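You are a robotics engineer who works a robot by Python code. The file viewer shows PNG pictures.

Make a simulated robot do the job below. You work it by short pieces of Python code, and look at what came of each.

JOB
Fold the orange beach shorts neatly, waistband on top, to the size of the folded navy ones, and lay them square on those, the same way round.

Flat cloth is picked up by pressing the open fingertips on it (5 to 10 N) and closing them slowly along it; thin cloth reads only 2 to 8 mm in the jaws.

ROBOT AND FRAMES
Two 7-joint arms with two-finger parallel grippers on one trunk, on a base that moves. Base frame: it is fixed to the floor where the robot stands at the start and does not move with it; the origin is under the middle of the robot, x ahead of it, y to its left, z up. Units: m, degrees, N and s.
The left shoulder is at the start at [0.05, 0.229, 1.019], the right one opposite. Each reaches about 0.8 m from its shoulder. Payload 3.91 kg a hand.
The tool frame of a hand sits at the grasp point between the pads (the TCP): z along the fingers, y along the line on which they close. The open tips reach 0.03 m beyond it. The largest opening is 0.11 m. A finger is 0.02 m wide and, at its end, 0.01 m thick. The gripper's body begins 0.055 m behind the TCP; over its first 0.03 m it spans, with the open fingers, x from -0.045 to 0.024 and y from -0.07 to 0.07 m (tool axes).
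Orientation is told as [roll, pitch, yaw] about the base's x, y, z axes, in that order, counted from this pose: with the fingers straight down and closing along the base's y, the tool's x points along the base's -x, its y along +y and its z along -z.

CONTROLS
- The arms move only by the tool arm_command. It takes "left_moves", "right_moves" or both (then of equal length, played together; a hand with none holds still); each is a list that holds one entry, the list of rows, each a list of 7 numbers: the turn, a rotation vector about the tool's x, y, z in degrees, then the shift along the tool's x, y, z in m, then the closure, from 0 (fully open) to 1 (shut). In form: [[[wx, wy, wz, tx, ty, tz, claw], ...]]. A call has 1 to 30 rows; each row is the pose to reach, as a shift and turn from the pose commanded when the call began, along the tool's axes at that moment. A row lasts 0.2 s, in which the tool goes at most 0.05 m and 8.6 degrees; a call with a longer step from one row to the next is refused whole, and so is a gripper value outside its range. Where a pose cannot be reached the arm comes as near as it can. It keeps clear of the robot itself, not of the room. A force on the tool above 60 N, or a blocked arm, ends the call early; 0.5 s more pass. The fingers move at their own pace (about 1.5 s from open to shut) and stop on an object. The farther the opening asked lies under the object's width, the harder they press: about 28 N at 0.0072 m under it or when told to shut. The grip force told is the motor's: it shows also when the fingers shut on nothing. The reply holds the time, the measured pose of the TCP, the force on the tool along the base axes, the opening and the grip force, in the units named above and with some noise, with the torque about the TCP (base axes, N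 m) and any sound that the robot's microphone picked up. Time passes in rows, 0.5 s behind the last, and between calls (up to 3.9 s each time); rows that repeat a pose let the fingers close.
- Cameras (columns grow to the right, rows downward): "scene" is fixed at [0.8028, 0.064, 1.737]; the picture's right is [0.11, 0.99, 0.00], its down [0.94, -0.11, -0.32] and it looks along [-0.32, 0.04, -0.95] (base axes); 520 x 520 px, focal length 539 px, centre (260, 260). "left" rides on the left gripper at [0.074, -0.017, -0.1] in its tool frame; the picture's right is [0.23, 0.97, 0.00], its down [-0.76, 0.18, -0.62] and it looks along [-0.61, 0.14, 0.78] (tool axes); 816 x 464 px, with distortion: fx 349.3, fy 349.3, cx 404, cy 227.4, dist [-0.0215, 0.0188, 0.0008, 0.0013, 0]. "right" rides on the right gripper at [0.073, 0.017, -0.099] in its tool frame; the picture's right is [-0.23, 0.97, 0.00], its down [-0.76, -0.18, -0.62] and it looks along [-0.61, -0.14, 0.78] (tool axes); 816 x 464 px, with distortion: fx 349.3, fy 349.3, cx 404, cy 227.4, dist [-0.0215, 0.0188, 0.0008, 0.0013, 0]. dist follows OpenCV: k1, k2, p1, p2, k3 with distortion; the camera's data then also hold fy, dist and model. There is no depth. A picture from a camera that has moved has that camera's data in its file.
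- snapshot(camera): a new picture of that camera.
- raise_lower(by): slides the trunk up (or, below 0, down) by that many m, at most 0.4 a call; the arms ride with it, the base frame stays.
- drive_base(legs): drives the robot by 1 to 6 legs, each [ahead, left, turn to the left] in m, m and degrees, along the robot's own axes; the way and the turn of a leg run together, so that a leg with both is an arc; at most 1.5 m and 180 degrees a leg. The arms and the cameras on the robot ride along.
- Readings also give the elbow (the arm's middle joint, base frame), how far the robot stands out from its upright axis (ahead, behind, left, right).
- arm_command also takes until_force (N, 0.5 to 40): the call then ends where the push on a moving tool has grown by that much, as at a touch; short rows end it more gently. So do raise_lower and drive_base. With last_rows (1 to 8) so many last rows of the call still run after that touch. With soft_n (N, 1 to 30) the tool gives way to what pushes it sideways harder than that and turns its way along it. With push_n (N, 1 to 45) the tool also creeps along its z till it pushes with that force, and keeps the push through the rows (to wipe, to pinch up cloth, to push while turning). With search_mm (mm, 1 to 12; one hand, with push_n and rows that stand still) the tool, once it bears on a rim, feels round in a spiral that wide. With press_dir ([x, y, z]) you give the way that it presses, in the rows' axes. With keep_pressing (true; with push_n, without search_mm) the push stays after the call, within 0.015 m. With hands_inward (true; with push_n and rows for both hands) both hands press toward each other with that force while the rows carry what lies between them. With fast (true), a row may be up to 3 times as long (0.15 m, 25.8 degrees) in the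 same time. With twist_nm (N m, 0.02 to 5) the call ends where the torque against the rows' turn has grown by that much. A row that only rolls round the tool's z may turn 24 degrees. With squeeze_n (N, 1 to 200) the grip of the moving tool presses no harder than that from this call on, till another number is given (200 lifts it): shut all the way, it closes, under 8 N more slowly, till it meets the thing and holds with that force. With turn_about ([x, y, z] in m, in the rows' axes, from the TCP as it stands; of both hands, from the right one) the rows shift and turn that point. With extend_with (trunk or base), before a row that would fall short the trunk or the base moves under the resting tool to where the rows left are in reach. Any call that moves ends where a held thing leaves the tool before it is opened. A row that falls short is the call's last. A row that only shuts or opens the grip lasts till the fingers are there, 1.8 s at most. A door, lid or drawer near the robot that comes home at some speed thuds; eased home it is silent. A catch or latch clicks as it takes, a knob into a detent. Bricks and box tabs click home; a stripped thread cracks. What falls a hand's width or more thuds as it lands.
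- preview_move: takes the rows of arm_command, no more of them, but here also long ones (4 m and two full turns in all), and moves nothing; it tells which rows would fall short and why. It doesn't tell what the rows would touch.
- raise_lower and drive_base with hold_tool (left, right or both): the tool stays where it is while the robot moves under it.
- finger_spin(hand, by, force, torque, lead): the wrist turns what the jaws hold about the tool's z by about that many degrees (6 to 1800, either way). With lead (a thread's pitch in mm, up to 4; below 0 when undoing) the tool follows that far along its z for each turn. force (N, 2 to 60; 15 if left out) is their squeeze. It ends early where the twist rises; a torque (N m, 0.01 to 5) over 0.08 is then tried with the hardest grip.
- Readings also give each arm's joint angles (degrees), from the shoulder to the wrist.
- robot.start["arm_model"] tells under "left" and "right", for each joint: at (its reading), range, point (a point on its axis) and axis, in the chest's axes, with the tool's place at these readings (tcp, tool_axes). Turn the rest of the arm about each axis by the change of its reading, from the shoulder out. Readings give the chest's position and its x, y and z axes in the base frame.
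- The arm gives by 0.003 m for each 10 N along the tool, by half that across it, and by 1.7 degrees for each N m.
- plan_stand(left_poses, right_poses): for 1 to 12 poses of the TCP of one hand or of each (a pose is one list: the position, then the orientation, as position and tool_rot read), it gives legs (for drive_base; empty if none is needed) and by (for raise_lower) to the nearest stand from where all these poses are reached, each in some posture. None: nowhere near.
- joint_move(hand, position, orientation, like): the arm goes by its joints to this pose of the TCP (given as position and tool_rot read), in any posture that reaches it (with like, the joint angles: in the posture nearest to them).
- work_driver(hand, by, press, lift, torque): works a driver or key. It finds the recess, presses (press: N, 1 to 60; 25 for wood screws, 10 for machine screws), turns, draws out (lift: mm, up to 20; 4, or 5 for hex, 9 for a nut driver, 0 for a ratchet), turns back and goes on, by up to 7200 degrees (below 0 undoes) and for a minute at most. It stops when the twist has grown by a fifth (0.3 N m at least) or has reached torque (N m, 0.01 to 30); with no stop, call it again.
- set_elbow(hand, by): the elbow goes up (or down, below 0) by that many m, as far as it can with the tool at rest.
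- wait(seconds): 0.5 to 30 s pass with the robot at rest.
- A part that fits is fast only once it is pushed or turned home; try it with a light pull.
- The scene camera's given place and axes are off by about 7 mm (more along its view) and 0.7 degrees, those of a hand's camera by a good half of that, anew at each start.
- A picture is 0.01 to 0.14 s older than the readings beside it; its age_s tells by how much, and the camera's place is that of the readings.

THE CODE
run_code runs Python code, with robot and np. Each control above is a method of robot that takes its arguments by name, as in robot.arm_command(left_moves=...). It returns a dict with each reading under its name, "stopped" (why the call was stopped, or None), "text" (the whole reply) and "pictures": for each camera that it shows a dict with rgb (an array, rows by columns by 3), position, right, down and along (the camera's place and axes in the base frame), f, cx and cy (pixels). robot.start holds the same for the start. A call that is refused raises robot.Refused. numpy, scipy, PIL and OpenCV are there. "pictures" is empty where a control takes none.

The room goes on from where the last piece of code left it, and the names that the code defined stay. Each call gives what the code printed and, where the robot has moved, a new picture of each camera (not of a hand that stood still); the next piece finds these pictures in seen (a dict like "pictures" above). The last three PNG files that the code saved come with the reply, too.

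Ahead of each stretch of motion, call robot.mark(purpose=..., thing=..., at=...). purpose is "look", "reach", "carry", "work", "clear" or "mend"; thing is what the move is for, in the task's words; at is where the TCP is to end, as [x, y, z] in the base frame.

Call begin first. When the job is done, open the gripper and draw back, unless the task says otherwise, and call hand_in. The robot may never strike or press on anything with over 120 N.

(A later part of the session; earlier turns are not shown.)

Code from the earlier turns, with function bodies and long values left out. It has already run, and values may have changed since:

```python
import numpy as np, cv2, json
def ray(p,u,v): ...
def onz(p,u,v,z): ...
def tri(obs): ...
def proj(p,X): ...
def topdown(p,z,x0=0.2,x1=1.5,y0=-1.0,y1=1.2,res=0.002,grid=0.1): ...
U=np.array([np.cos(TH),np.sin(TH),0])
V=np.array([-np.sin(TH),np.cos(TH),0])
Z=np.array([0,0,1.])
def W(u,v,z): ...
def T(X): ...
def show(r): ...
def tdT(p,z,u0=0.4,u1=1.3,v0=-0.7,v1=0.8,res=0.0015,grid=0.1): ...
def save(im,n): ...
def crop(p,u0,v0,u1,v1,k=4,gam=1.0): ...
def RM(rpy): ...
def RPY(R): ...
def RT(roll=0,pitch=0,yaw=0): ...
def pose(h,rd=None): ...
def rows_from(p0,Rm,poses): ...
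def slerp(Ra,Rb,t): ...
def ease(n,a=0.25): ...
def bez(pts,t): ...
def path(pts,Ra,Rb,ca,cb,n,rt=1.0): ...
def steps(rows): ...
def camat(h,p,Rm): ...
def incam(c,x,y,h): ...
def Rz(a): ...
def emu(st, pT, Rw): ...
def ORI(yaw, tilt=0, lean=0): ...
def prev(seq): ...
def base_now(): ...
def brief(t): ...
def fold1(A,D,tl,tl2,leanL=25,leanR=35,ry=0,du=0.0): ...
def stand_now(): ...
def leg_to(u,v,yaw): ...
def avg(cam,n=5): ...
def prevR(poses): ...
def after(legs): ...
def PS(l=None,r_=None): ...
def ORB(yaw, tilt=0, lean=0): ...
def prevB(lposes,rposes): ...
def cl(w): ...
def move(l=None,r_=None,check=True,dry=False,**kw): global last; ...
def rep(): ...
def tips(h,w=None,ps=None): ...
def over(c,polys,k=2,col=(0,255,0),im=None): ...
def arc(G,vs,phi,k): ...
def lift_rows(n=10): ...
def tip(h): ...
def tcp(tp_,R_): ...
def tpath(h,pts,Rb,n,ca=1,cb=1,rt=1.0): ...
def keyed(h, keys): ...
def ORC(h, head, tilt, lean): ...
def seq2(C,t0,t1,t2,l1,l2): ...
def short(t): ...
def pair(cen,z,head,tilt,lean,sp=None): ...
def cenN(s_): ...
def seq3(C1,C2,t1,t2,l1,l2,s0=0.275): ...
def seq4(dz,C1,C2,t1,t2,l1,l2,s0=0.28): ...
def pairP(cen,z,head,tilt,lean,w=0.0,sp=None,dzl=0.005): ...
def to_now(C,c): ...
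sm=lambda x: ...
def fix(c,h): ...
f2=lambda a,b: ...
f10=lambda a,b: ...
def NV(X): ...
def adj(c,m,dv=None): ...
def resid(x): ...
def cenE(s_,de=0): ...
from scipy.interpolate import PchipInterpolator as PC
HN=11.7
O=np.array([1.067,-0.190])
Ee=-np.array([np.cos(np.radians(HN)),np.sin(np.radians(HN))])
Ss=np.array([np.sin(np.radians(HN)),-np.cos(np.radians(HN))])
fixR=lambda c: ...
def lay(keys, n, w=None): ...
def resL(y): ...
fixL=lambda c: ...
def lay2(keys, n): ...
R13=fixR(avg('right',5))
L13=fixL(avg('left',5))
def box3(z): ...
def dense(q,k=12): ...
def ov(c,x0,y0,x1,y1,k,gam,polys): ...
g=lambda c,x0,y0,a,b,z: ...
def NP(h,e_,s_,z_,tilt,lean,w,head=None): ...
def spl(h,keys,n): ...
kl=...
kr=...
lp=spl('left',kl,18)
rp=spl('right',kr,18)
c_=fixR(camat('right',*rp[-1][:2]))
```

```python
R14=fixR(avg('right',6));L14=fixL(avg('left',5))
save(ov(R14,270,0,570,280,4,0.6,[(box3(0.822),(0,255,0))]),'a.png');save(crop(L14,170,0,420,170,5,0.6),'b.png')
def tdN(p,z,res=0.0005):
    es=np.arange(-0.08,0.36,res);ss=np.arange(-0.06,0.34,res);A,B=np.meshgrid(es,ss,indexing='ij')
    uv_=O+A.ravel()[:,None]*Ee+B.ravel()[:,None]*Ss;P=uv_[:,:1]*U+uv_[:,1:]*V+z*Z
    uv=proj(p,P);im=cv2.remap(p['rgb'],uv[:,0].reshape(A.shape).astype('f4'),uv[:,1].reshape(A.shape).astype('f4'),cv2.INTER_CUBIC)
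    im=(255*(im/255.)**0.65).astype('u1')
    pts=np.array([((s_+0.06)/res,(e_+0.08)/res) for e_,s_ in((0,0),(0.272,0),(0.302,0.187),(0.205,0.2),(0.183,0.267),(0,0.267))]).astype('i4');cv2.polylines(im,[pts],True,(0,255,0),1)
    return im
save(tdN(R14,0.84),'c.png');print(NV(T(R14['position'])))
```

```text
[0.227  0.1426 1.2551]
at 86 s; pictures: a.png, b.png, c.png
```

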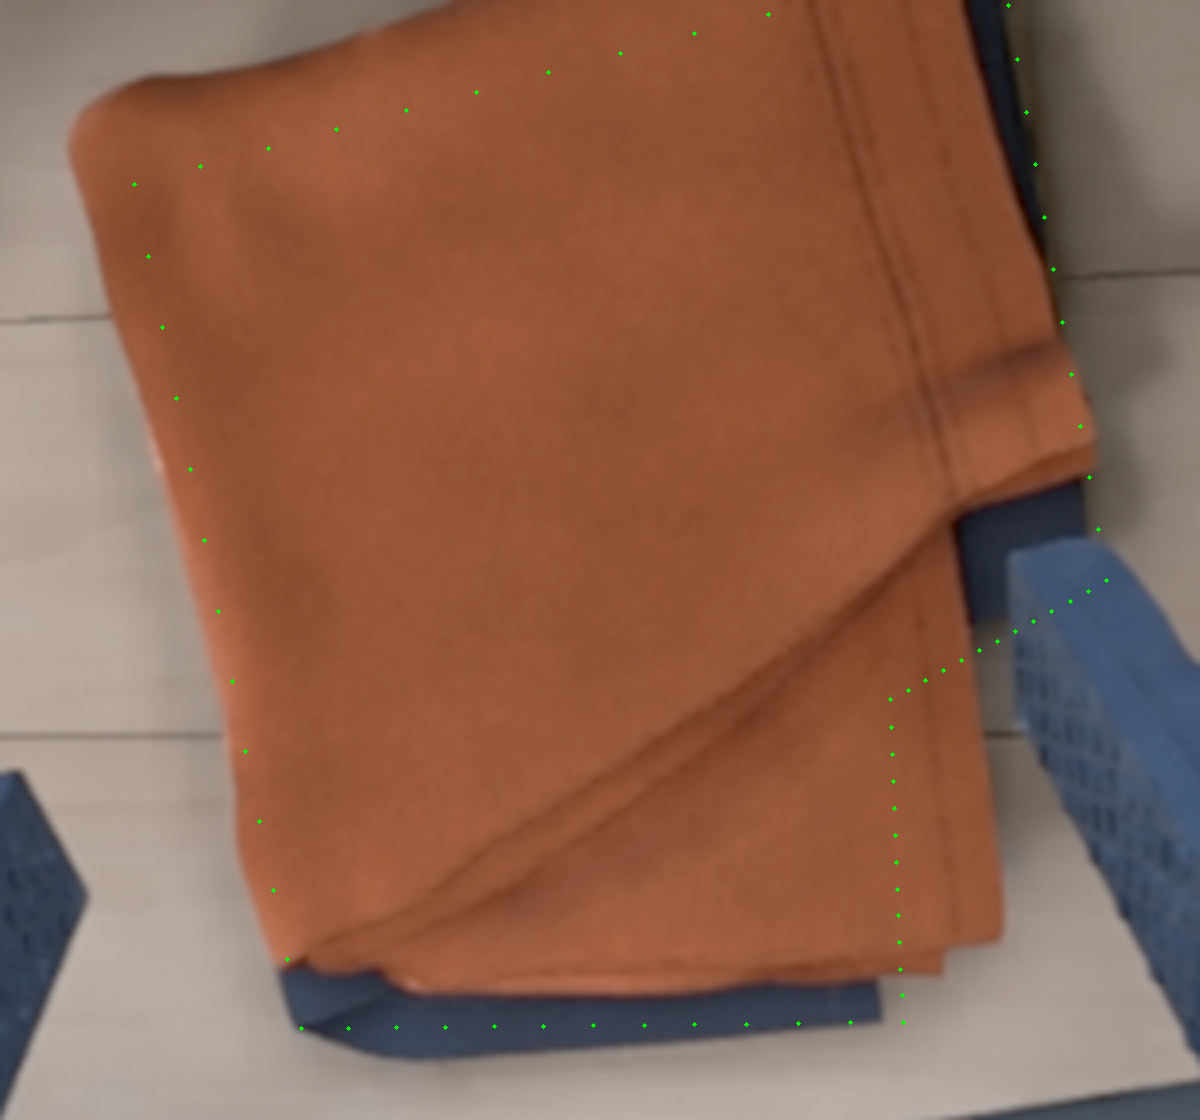

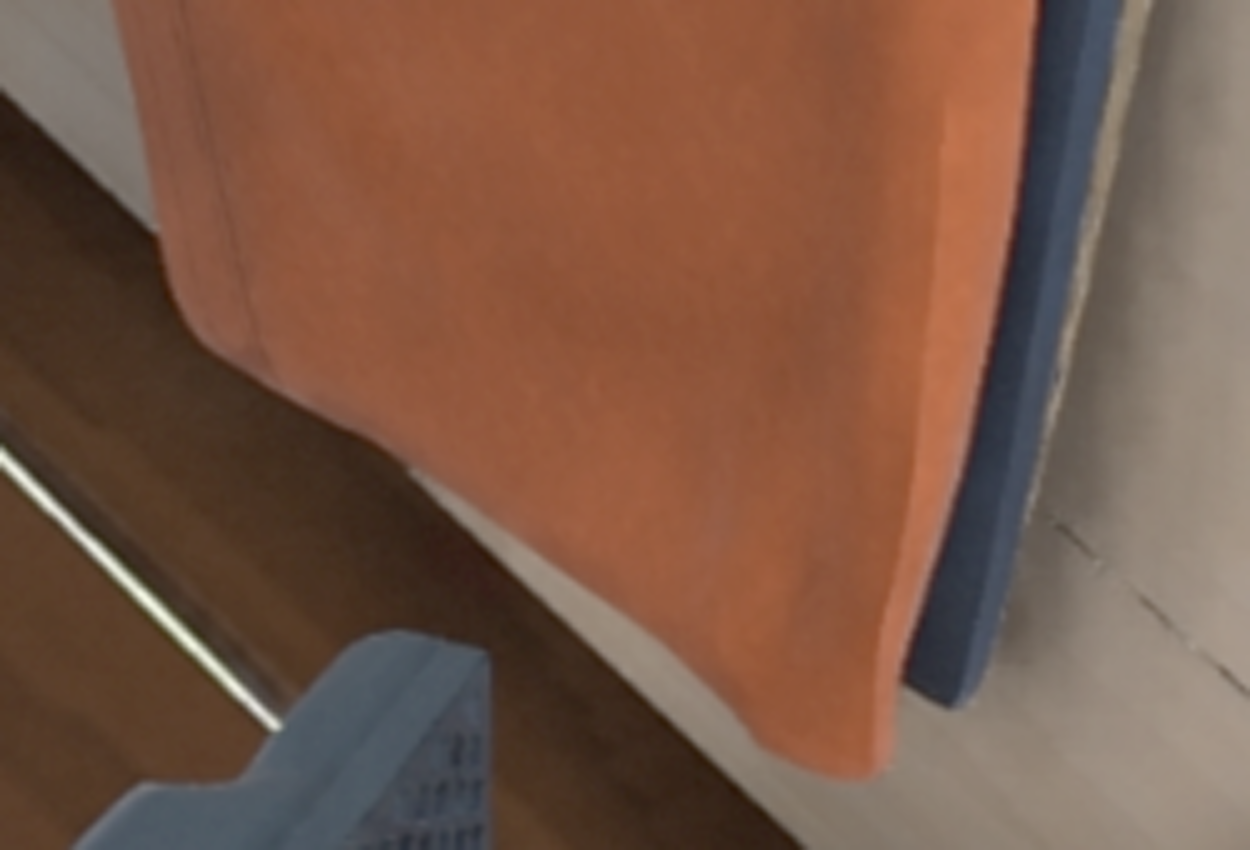

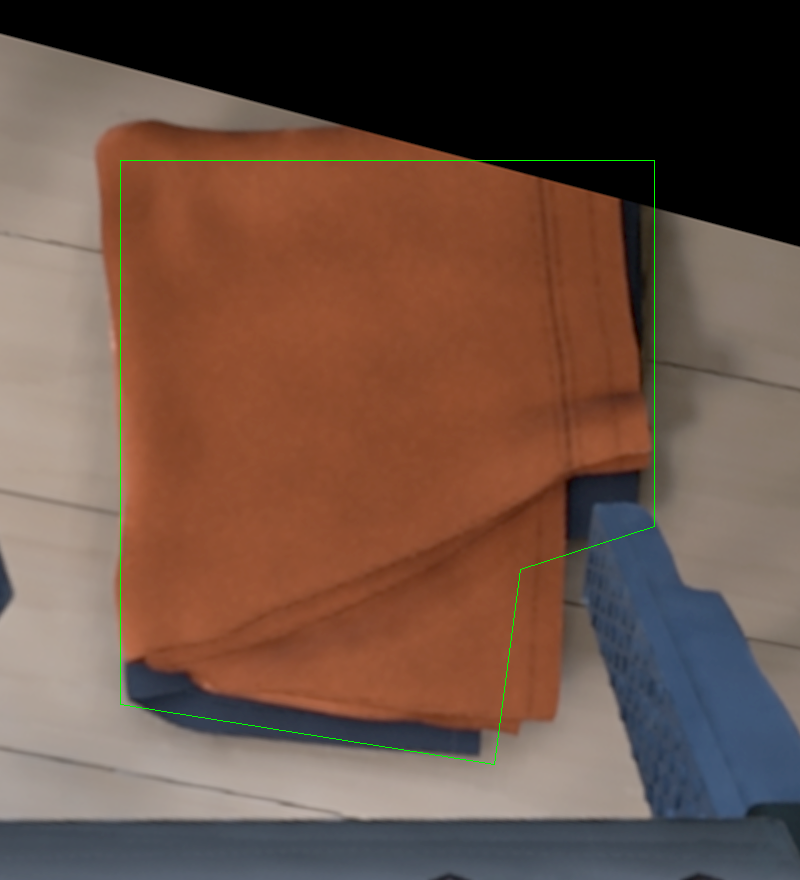

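```python
for nm,o in dict(corner=[(R14,290,29),(L14,343,154)],hooktip=[(R14,543.5,110),(R13,646,1.5)],hookseam=[(R14,507,126),(R13,613,15)],hem=[(R14,520,235),(R13,594,184)],hem2=[(R14,505.5,243),(R13,574,206)],navyhem=[(R14,490,255),(R13,543,230)]).items():
    X,e=tri(o);print(nm,NV(T(X)),e)
for nm,(a,b) in dict(waistspine=(170+190/5,335/5),seamspine=(170+270/5,380/5),midspine=(170+520/5,535/5),corner=(343,154)).items():
    print(nm,[NV(T(onz(L14,a,b,z))) for z in(0.845,0.855,0.865,0.875)])
print('navy ff',NV(T(onz(L14,170+950/5,705/5,0.826))))
save(crop(R14,450,40,570,170,8,0.6),'a.png');save(crop(R13,560,0,680,90,8,0.6),'b.png')
```

```text
corner [0.005  0.0047 0.8665] [0.003, 0.003]
hooktip [0.1515 0.2592 0.8606] [0.0012, 0.0012]
hookseam [0.1585 0.2205 0.8548] [0.0007, 0.0007]
hem [0.2789 0.2179 0.8359] [0.0022, 0.0022]
hem2 [0.2895 0.2006 0.8274] [0.0008, 0.0008]
navyhem [0.3045 0.1814 0.8098] [0.0016, 0.0016]
waistspine [array([-0.0239,  0.2637,  0.845 ]), array([-0.0135,  0.2453,  0.855 ]), array([-0.0031,  0.227 ,  0.865 ]), array([0.0073, 0.2086, 0.875 ])]
seamspine [array([-0.0203,  0.2297,  0.845 ]), array([-0.0101,  0.2127,  0.855 ]), array([0.0002, 0.1958, 0.865 ]), array([0.0105, 0.1789, 0.875 ])]
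midspine [array([-0.0142,  0.1342,  0.845 ]), array([-0.0042,  0.1213,  0.855 ]), array([0.0058, 0.1083, 0.865 ]), array([0.0158, 0.0954, 0.875 ])]
corner [array([-0.0123,  0.022 ,  0.845 ]), array([-0.0024,  0.0137,  0.855 ]), array([0.0076, 0.0054, 0.865 ]), array([ 0.0175, -0.0029,  0.875 ])]
navy ff [0.0002 0.0164 0.826 ]
at 86 s; pictures: a.png, b.png
```

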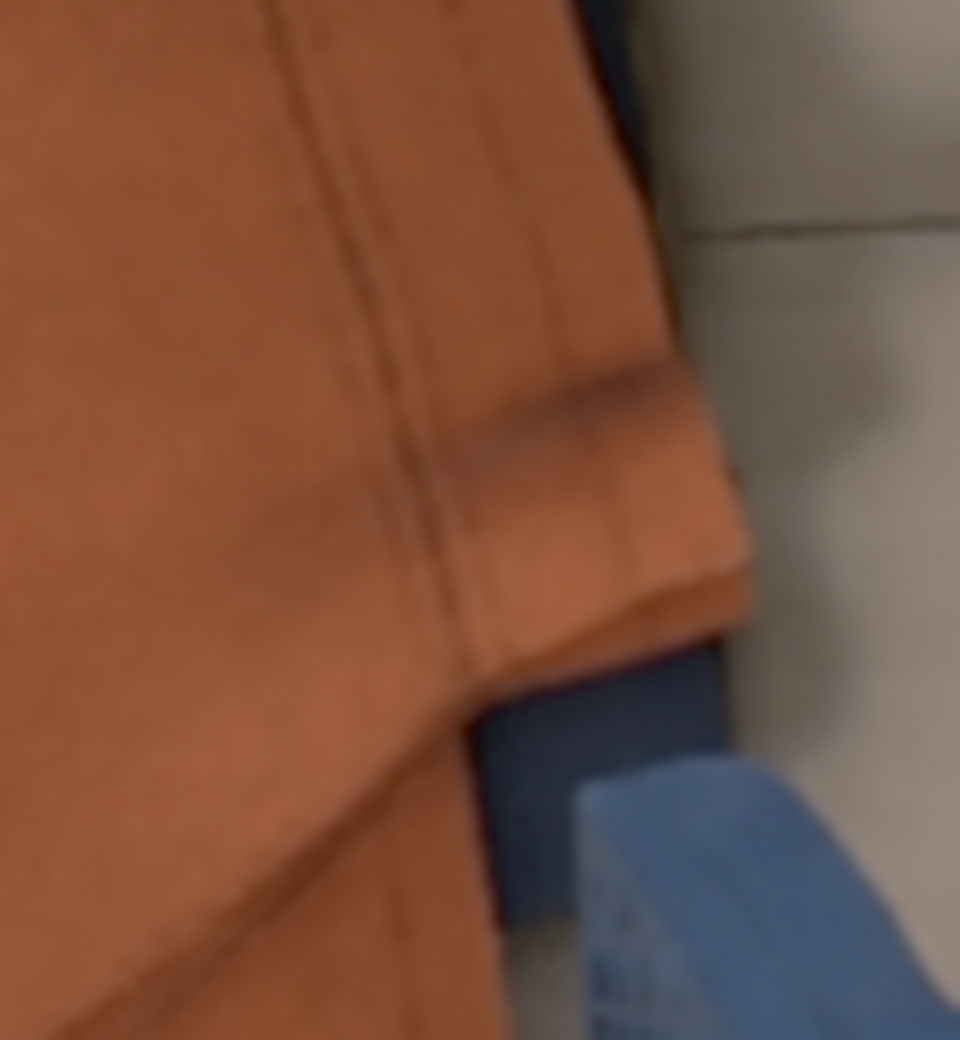

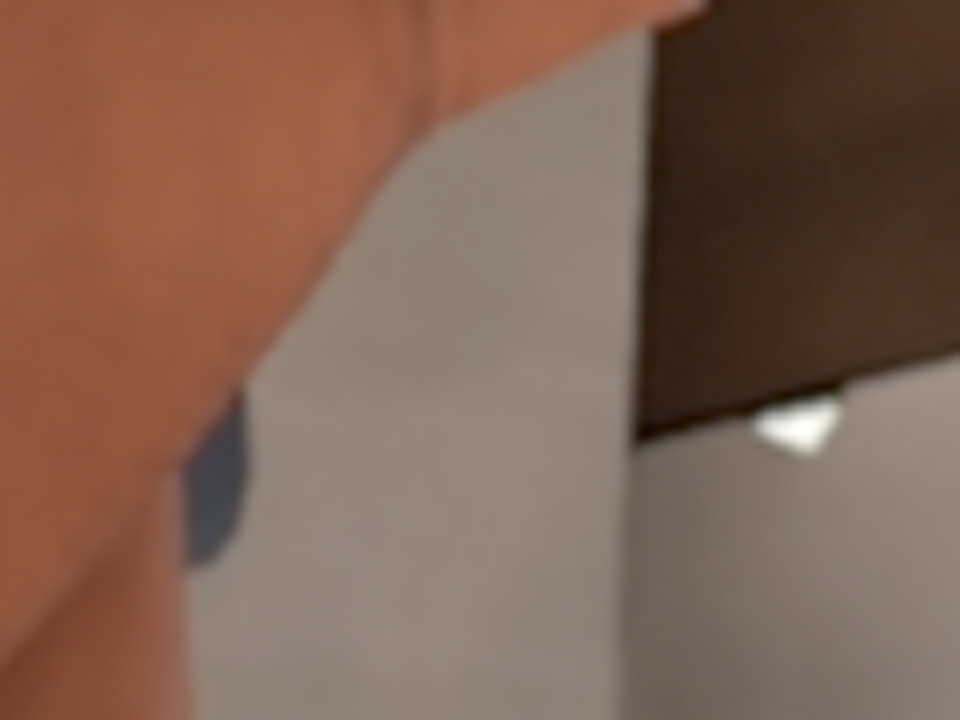

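```python
def goto(h,pts,Rb,n,wa,wb): return tpath(h,[(*(O+e_*Ee+s_*Ss),z_) for e_,s_,z_ in pts],Rb,n,cl(wa),cl(wb))
RLp=ORC('left',HN,24,12);RRp=ORC('right',3,50,0)
n=11
lp=goto('left',[(0.05,0.0,0.96),(0.018,0.028,0.89)],RLp,n,0.11,0.015)
rp=goto('right',[(0.15,0.22,0.98),(0.125,0.238,0.89)],RRp,n,0.11,0.014)
tl_=[NP('left',0.018,0.028,0.855,24,12,0.015)];tr_=[NP('right',0.13,0.238,0.843,50,0,0.014,3)]
move(lp+tl_,rp+tr_,dry=True)
```

```text
[(np.float64(0.035), np.float64(2.98)), (np.float64(0.0473), np.float64(1.92))] every row is in reach
at 86 s; pictures: scene
```

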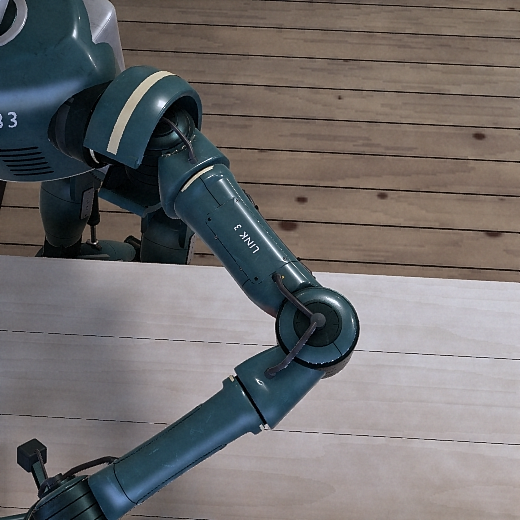

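```python
robot.mark(purpose='work',thing='smoothing the orange shorts',at=list(rp[-1][0]))
move(lp,rp,check=False);print(NV(tip('left')),NV(tip('right')))
R15=fixR(avg('right',4));L15=fixL(avg('left',4))
save(crop(R15,240,0,600,300,3,0.65),'a.png')
```

```text
t 88.7 stopped None
left [ 1.0418 -0.2172  0.9169] [-13.1 -23.2  17. ] F [ 0.3625 -0.3444 -0.3   ] Tq [0.0279 0.0149 0.01  ] w 0.0151 g 0.1 [91.5, 16.2, -108.4, 38.6, -90.2, 57.6, -116.5]
right [ 0.97   -0.4491  0.9091] [  0.3  49.9 183.1] F [-0.0834  0.493   0.    ] Tq [-0.0476 -0.0182 -0.05  ] w 0.0143 g 0.1 [77.1, 3.9, -81.8, 38.0, -114.9, 35.3, 14.5]
   left joints allow a turn about the tool's z of: [50.0, -290.0]
   right joints allow a turn about the tool's z of: [170.0, -190.0]
   stops so far: 1
[0.0181 0.0272 0.89  ] [0.1249 0.2377 0.8898]
at 89 s; pictures: scene, right, left, a.png
```

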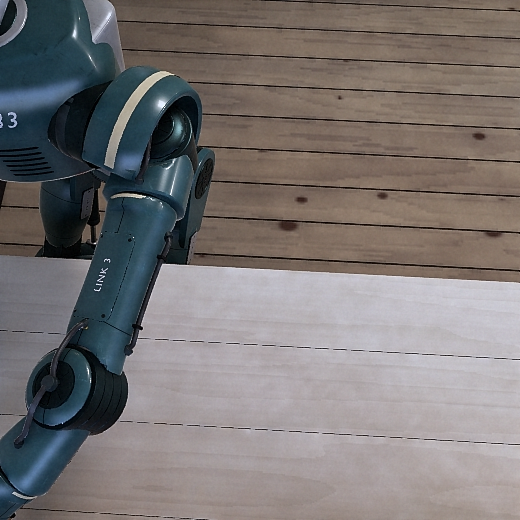

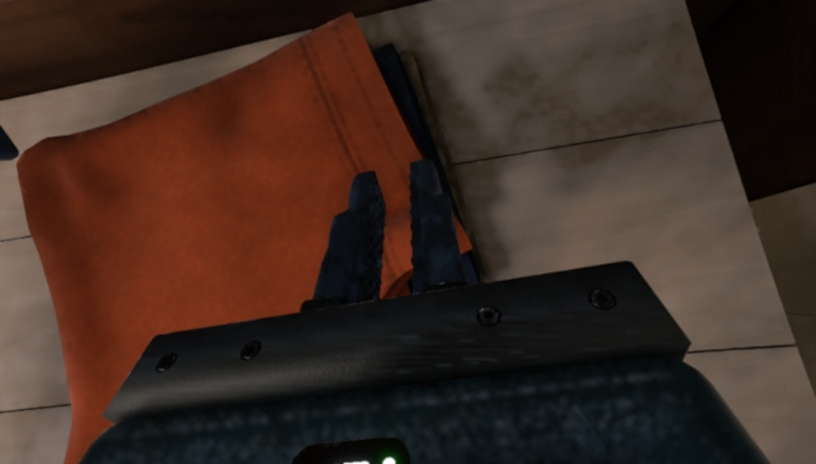

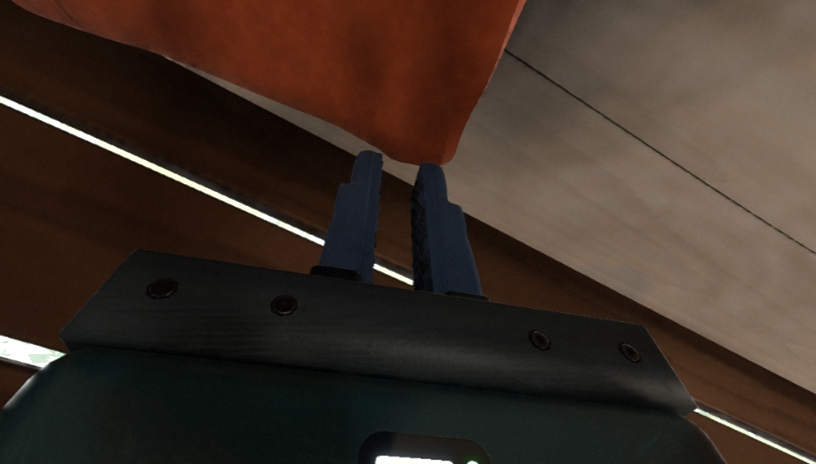

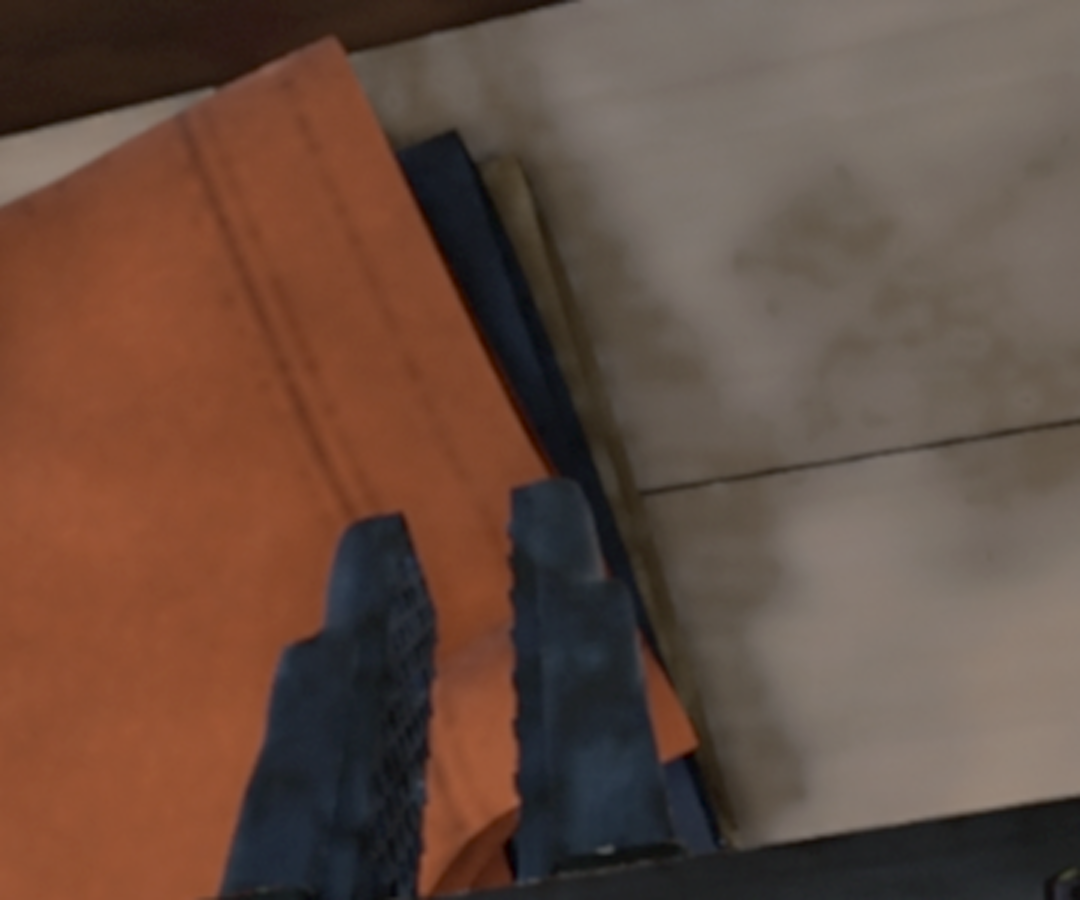

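```python
for nm,o in dict(wspine=[(R15,351.5,12),(L14,208,66)],seamspine=[(R15,300,38),(L14,224,76)],corner=[(R15,24,150),(L14,343,154)],corner2=[(R15,24,150),(R14,291,27)],lowend=[(R15,472,249),(R14,543.5,116)],hookseam=[(R15,396,280),(R14,507,126)]).items():
    X,e=tri(o);print(nm,NV(T(X)),e)
print('navy wf',NV(T(onz(R15,392,43,0.822))))
for z in(0.86,0.835): print(z,[proj(R15,W(*(O+e_*Ee+0.238*Ss),z)).round() for e_ in(0.11,0.13,0.15)])
```

```text
wspine [-0.009   0.242   0.8552] [0.002, 0.002]
seamspine [-0.0042  0.2058  0.8575] [0.0024, 0.0024]
corner [0.0048 0.0071 0.8636] [0.0009, 0.0009]
corner2 [-0.001   0.0027  0.8614] [0.0019, 0.0019]
lowend [0.1563 0.2623 0.8481] [0.0021, 0.0021]
hookseam [0.1604 0.2201 0.8582] [0.002, 0.002]
navy wf [-0.0016  0.2608  0.822 ]
0.86 [array([[397., 176.]]), array([[409., 210.]]), array([[420., 246.]])]
0.835 [array([[405., 190.]]), array([[415., 220.]]), array([[426., 252.]])]
at 89 s; pictures: none, as the robot has not moved
```

```python
n=6
lp=goto('left',[(0.018,0.030,0.853)],RLp,n,0.015,0.015)
rp=goto('right',[(0.131,0.240,0.843)],RRp,n,0.014,0.014)
robot.mark(purpose='work',thing='smoothing the orange shorts',at=list(rp[-1][0]))
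move(lp,rp,until_force=4);print(NV(tip('left')),NV(tip('right')))
```

```text
[(np.float64(0.0075), np.float64(0.0)), (np.float64(0.0096), np.float64(0.0))] every row is in reach
t 91.2 stopped None
left [ 1.0428 -0.2195  0.8809] [-13.1 -23.3  17.1] F [0.1957 0.6416 1.4   ] Tq [ 0.0197  0.0033 -0.01  ] w 0.0153 g 0.0 [87.3, 13.9, -108.4, 34.2, -90.6, 54.4, -117.7]
right [ 0.9642 -0.4522  0.864 ] [  0.2  50.2 183. ] F [-0.232   0.7721  2.4   ] Tq [-0.039  -0.1892 -0.08  ] w 0.0143 g 0.0 [72.9, 3.1, -82.3, 34.8, -115.4, 30.2, 12.8]
   left joints allow a turn about the tool's z of: [50.0, -290.0]
   right joints allow a turn about the tool's z of: [170.0, -190.0]
   stops so far: 1
[0.0175 0.0296 0.8541] [0.1311 0.2395 0.8448]
at 91 s; pictures: scene, right, left
```

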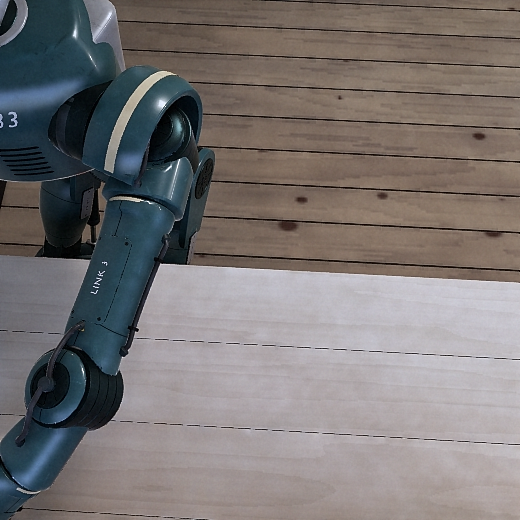

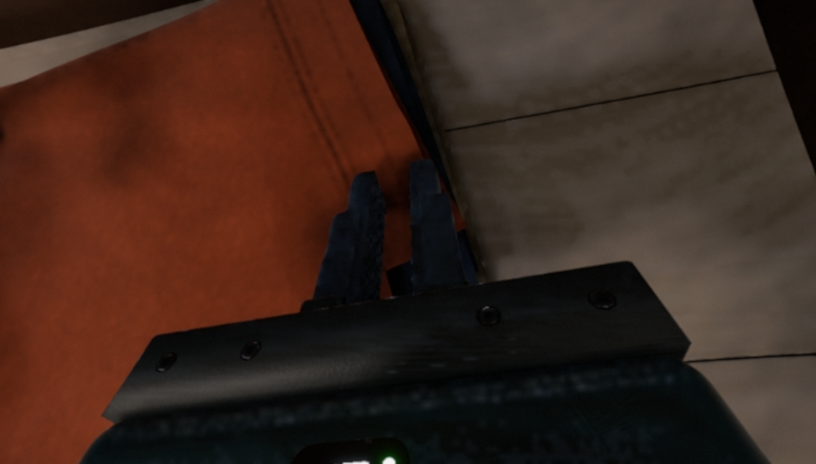

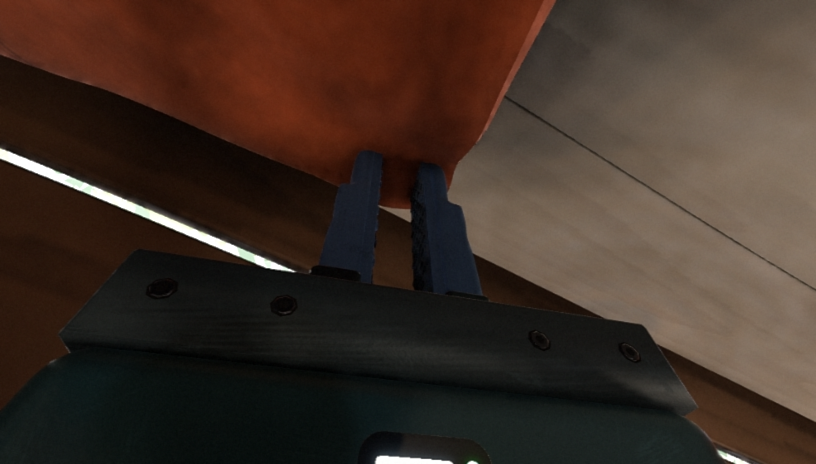

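```python
chk=robot.snapshot(camera='right');print(chk['text'][:200])
print(NV(tip('left')),NV(tip('right')))
def spl2(h,keys,n):
    K=np.array(keys,float);f=PC(K[:,0],K[:,1:]);return [NP(h,*f(i*K[-1,0]/n)) for i in range(1,n+1)]
kl=[(0,0.0175,0.0296,0.854,24,12,0.015,HN),(3,0.0175,0.0296,0.854,24,12,0.015,HN),(4,0.0175,0.0296,0.858,24,12,0.015,HN),(6,0.02,0.026,0.888,24,13,0.015,HN),(9,0.05,-0.015,0.945,21,20,0.05,HN),(13,0.115,-0.10,0.99,13,30,0.095,HN),(16,0.15,-0.14,1.01,10,33,0.11,HN)]
kr=[(0,0.1311,0.2395,0.844,50,0,0.014,3),(3,0.143,0.2395,0.8445,50,0,0.014,3),(4,0.146,0.2395,0.85,50,0,0.014,3),(6,0.15,0.238,0.883,50,0,0.014,3),(9,0.168,0.215,0.965,47,0,0.05,5),(13,0.20,0.155,1.07,43,0,0.095,8),(16,0.215,0.125,1.105,41,0,0.11,9)]
lp=spl2('left',kl,16);rp=spl2('right',kr,16)
print(proj(fixR(camat('right',*rp[-1][:2])),box3(0.85)).round())
robot.mark(purpose='clear',thing='orange beach shorts',at=list(rp[-1][0]))
move(lp,rp);print(NV(tip('left')),NV(tip('right')))
```

```text
taken
[0.0175 0.0296 0.8541] [0.1311 0.2395 0.8448]
[[298.  76.]
 [343. 288.]
 [504. 281.]
 [495. 195.]
 [550. 162.]
 [511.  10.]]
[(np.float64(0.0317), np.float64(3.64)), (np.float64(0.0349), np.float64(1.48))] every row is in reach
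t 94.9 stopped None
left [ 0.8832 -0.0686  1.0335] [-33.5  -8.5  17.1] F [ 0.2139 -0.0652  0.    ] Tq [ 0.0082  0.0115 -0.01  ] w 0.1096 g 0.1 [107.4, 69.8, -100.8, 103.5, -80.1, 59.6, -110.2]
right [ 0.8629 -0.3598  1.1263] [ -0.3  41.  188.7] F [-0.6583  0.2943  0.1   ] Tq [-0.0376 -0.0774 -0.04  ] w 0.1096 g 0.0 [97.8, 14.2, -75.9, 74.8, -107.2, 71.6, 30.9]
   left joints allow a turn about the tool's z of: [60.0, -280.0]
   right joints allow a turn about the tool's z of: [170.0, -200.0]
   stops so far: 1
[ 0.1501 -0.14    1.0088] [0.2146 0.1258 1.1037]
at 95 s; pictures: scene, right, left
```

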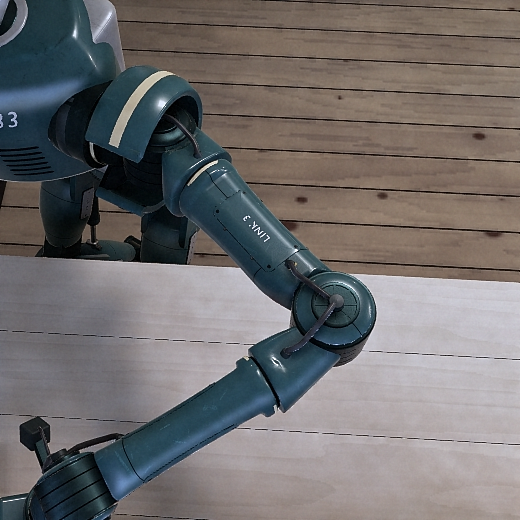

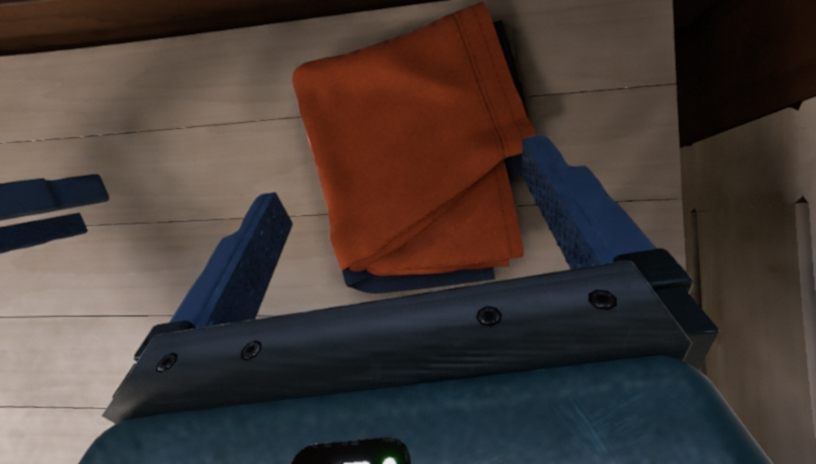

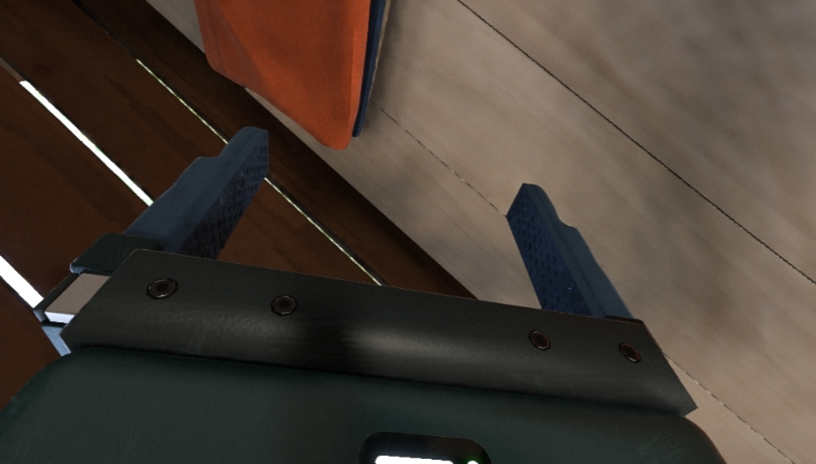

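```python
R16=fixR(avg('right',6));L16=fixL(avg('left',5))
save(crop(R16,270,0,570,310,4,0.6),'a.png');save(tdN(R16,0.845),'b.png')
pts={}
for nm,o in dict(corner=[(R16,296,68),(L16,342,148)],wspine=[(R16,482,3),(L16,209,64)]).items():
    X,e=tri(o);pts[nm]=NV(T(X));print(nm,pts[nm],e)
for nm,(a,b),z in(('fold outer',(343,269),0.838),('hem upper',(523,257),0.836),('hem lower',(509,265),0.827),('waist end',(507,157),0.848),('navy hem',(494,279),0.81),('navy fn',(348,286),0.818),('navy wf',(502,21),0.822)):
    pts[nm]=NV(T(onz(R16,a,b,z)));print(nm,pts[nm])
d=pts['fold outer']-pts['corner'];print('fold angle',np.degrees(np.arctan2(d[1],d[0])),'len',np.linalg.norm(d[:2]))
d=pts['wspine']-pts['corner'];print('spine angle',np.degrees(np.arctan2(-d[0],d[1])),'len',np.linalg.norm(d[:2]))
```

```text
corner [0.0019 0.0063 0.8616] [0.0041, 0.0041]
wspine [-0.004   0.2358  0.8618] [0.0046, 0.0046]
fold outer [0.2502 0.002  0.838 ]
hem upper [0.2822 0.2158 0.836 ]
hem lower [0.2888 0.1994 0.827 ]
waist end [0.1666 0.2233 0.848 ]
navy hem [0.3035 0.1798 0.81  ]
navy fn [ 0.2733 -0.0032  0.818 ]
navy wf [-0.0048  0.262   0.822 ]
fold angle -0.989505240859465 len 0.2483031153134642
spine angle 1.4726669341143952 len 0.22960307030713265
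at 95 s; pictures: a.png, b.png
```

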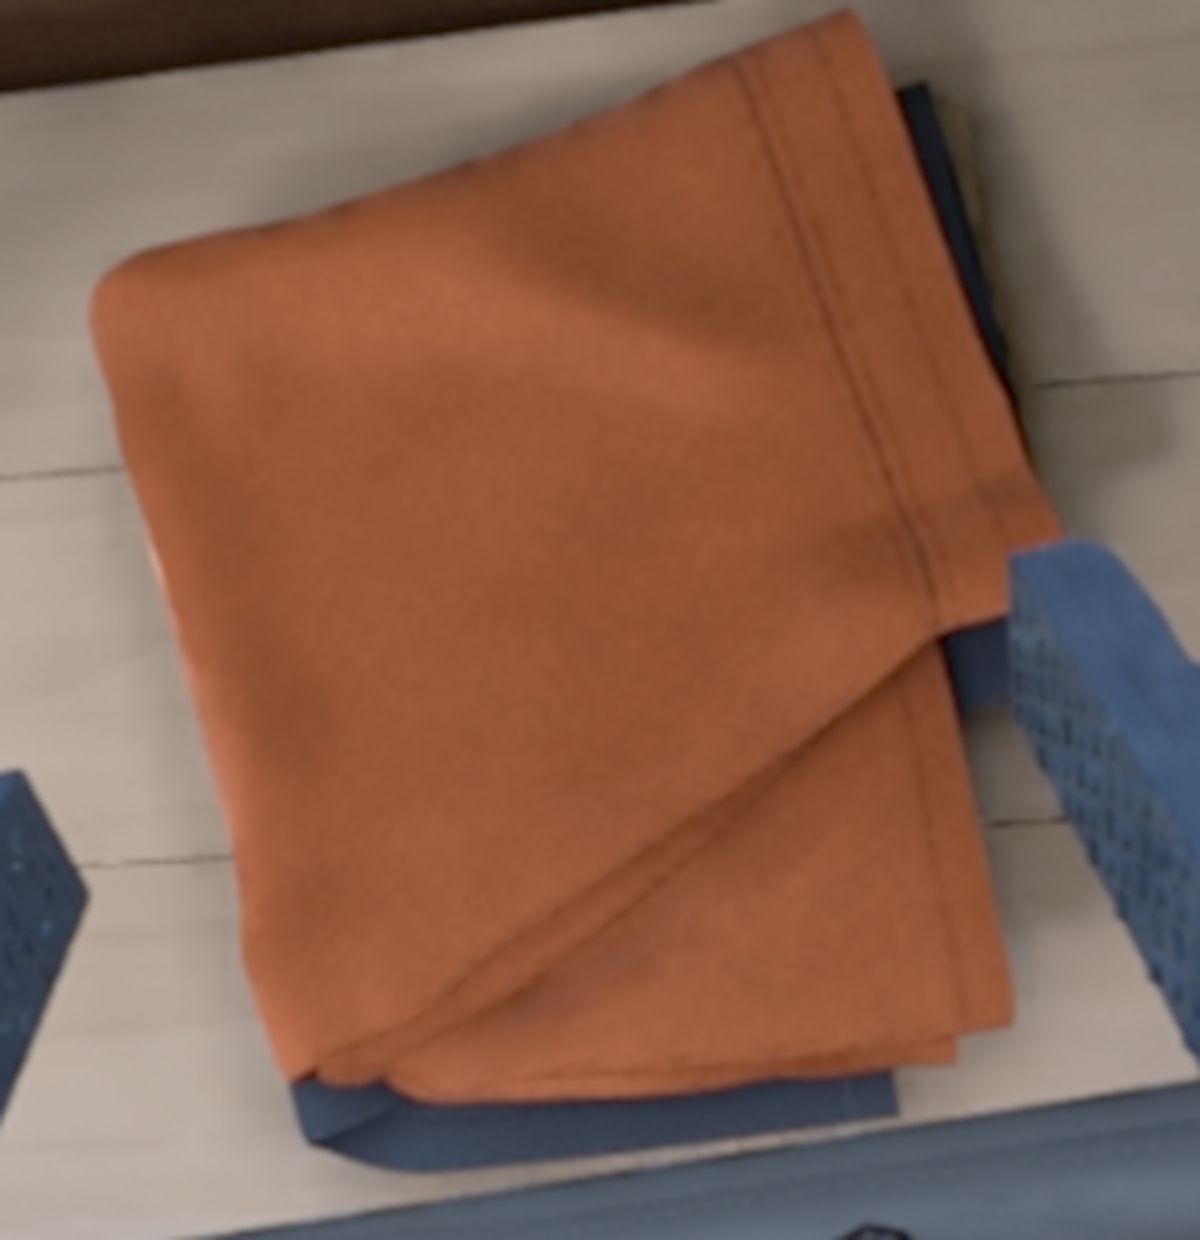

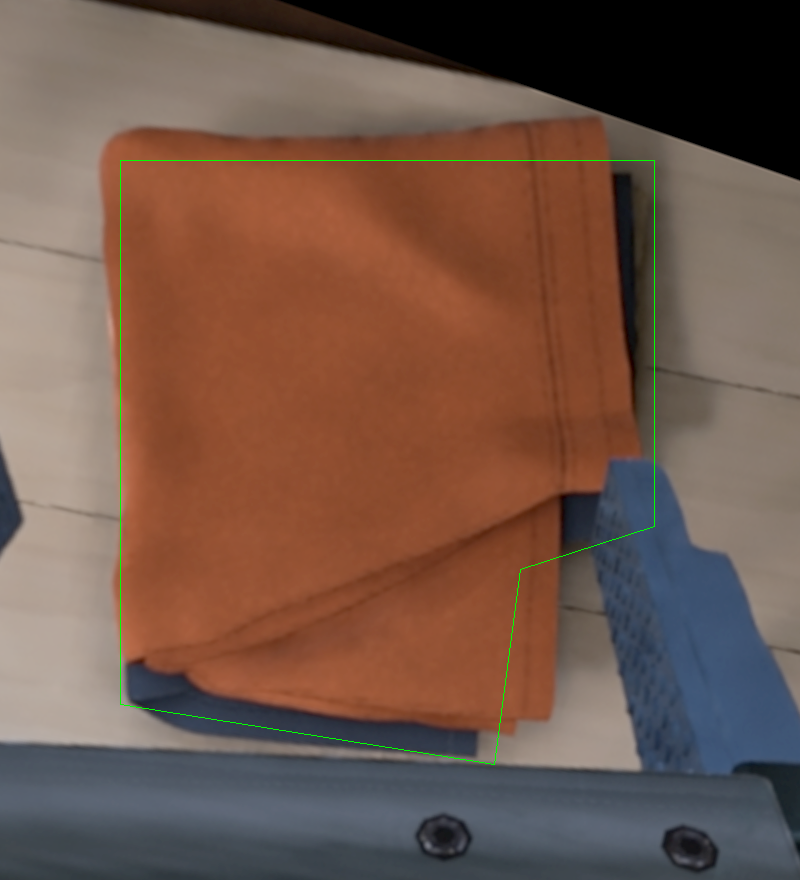

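Request:
hand_in()

```text
Handed in.
```

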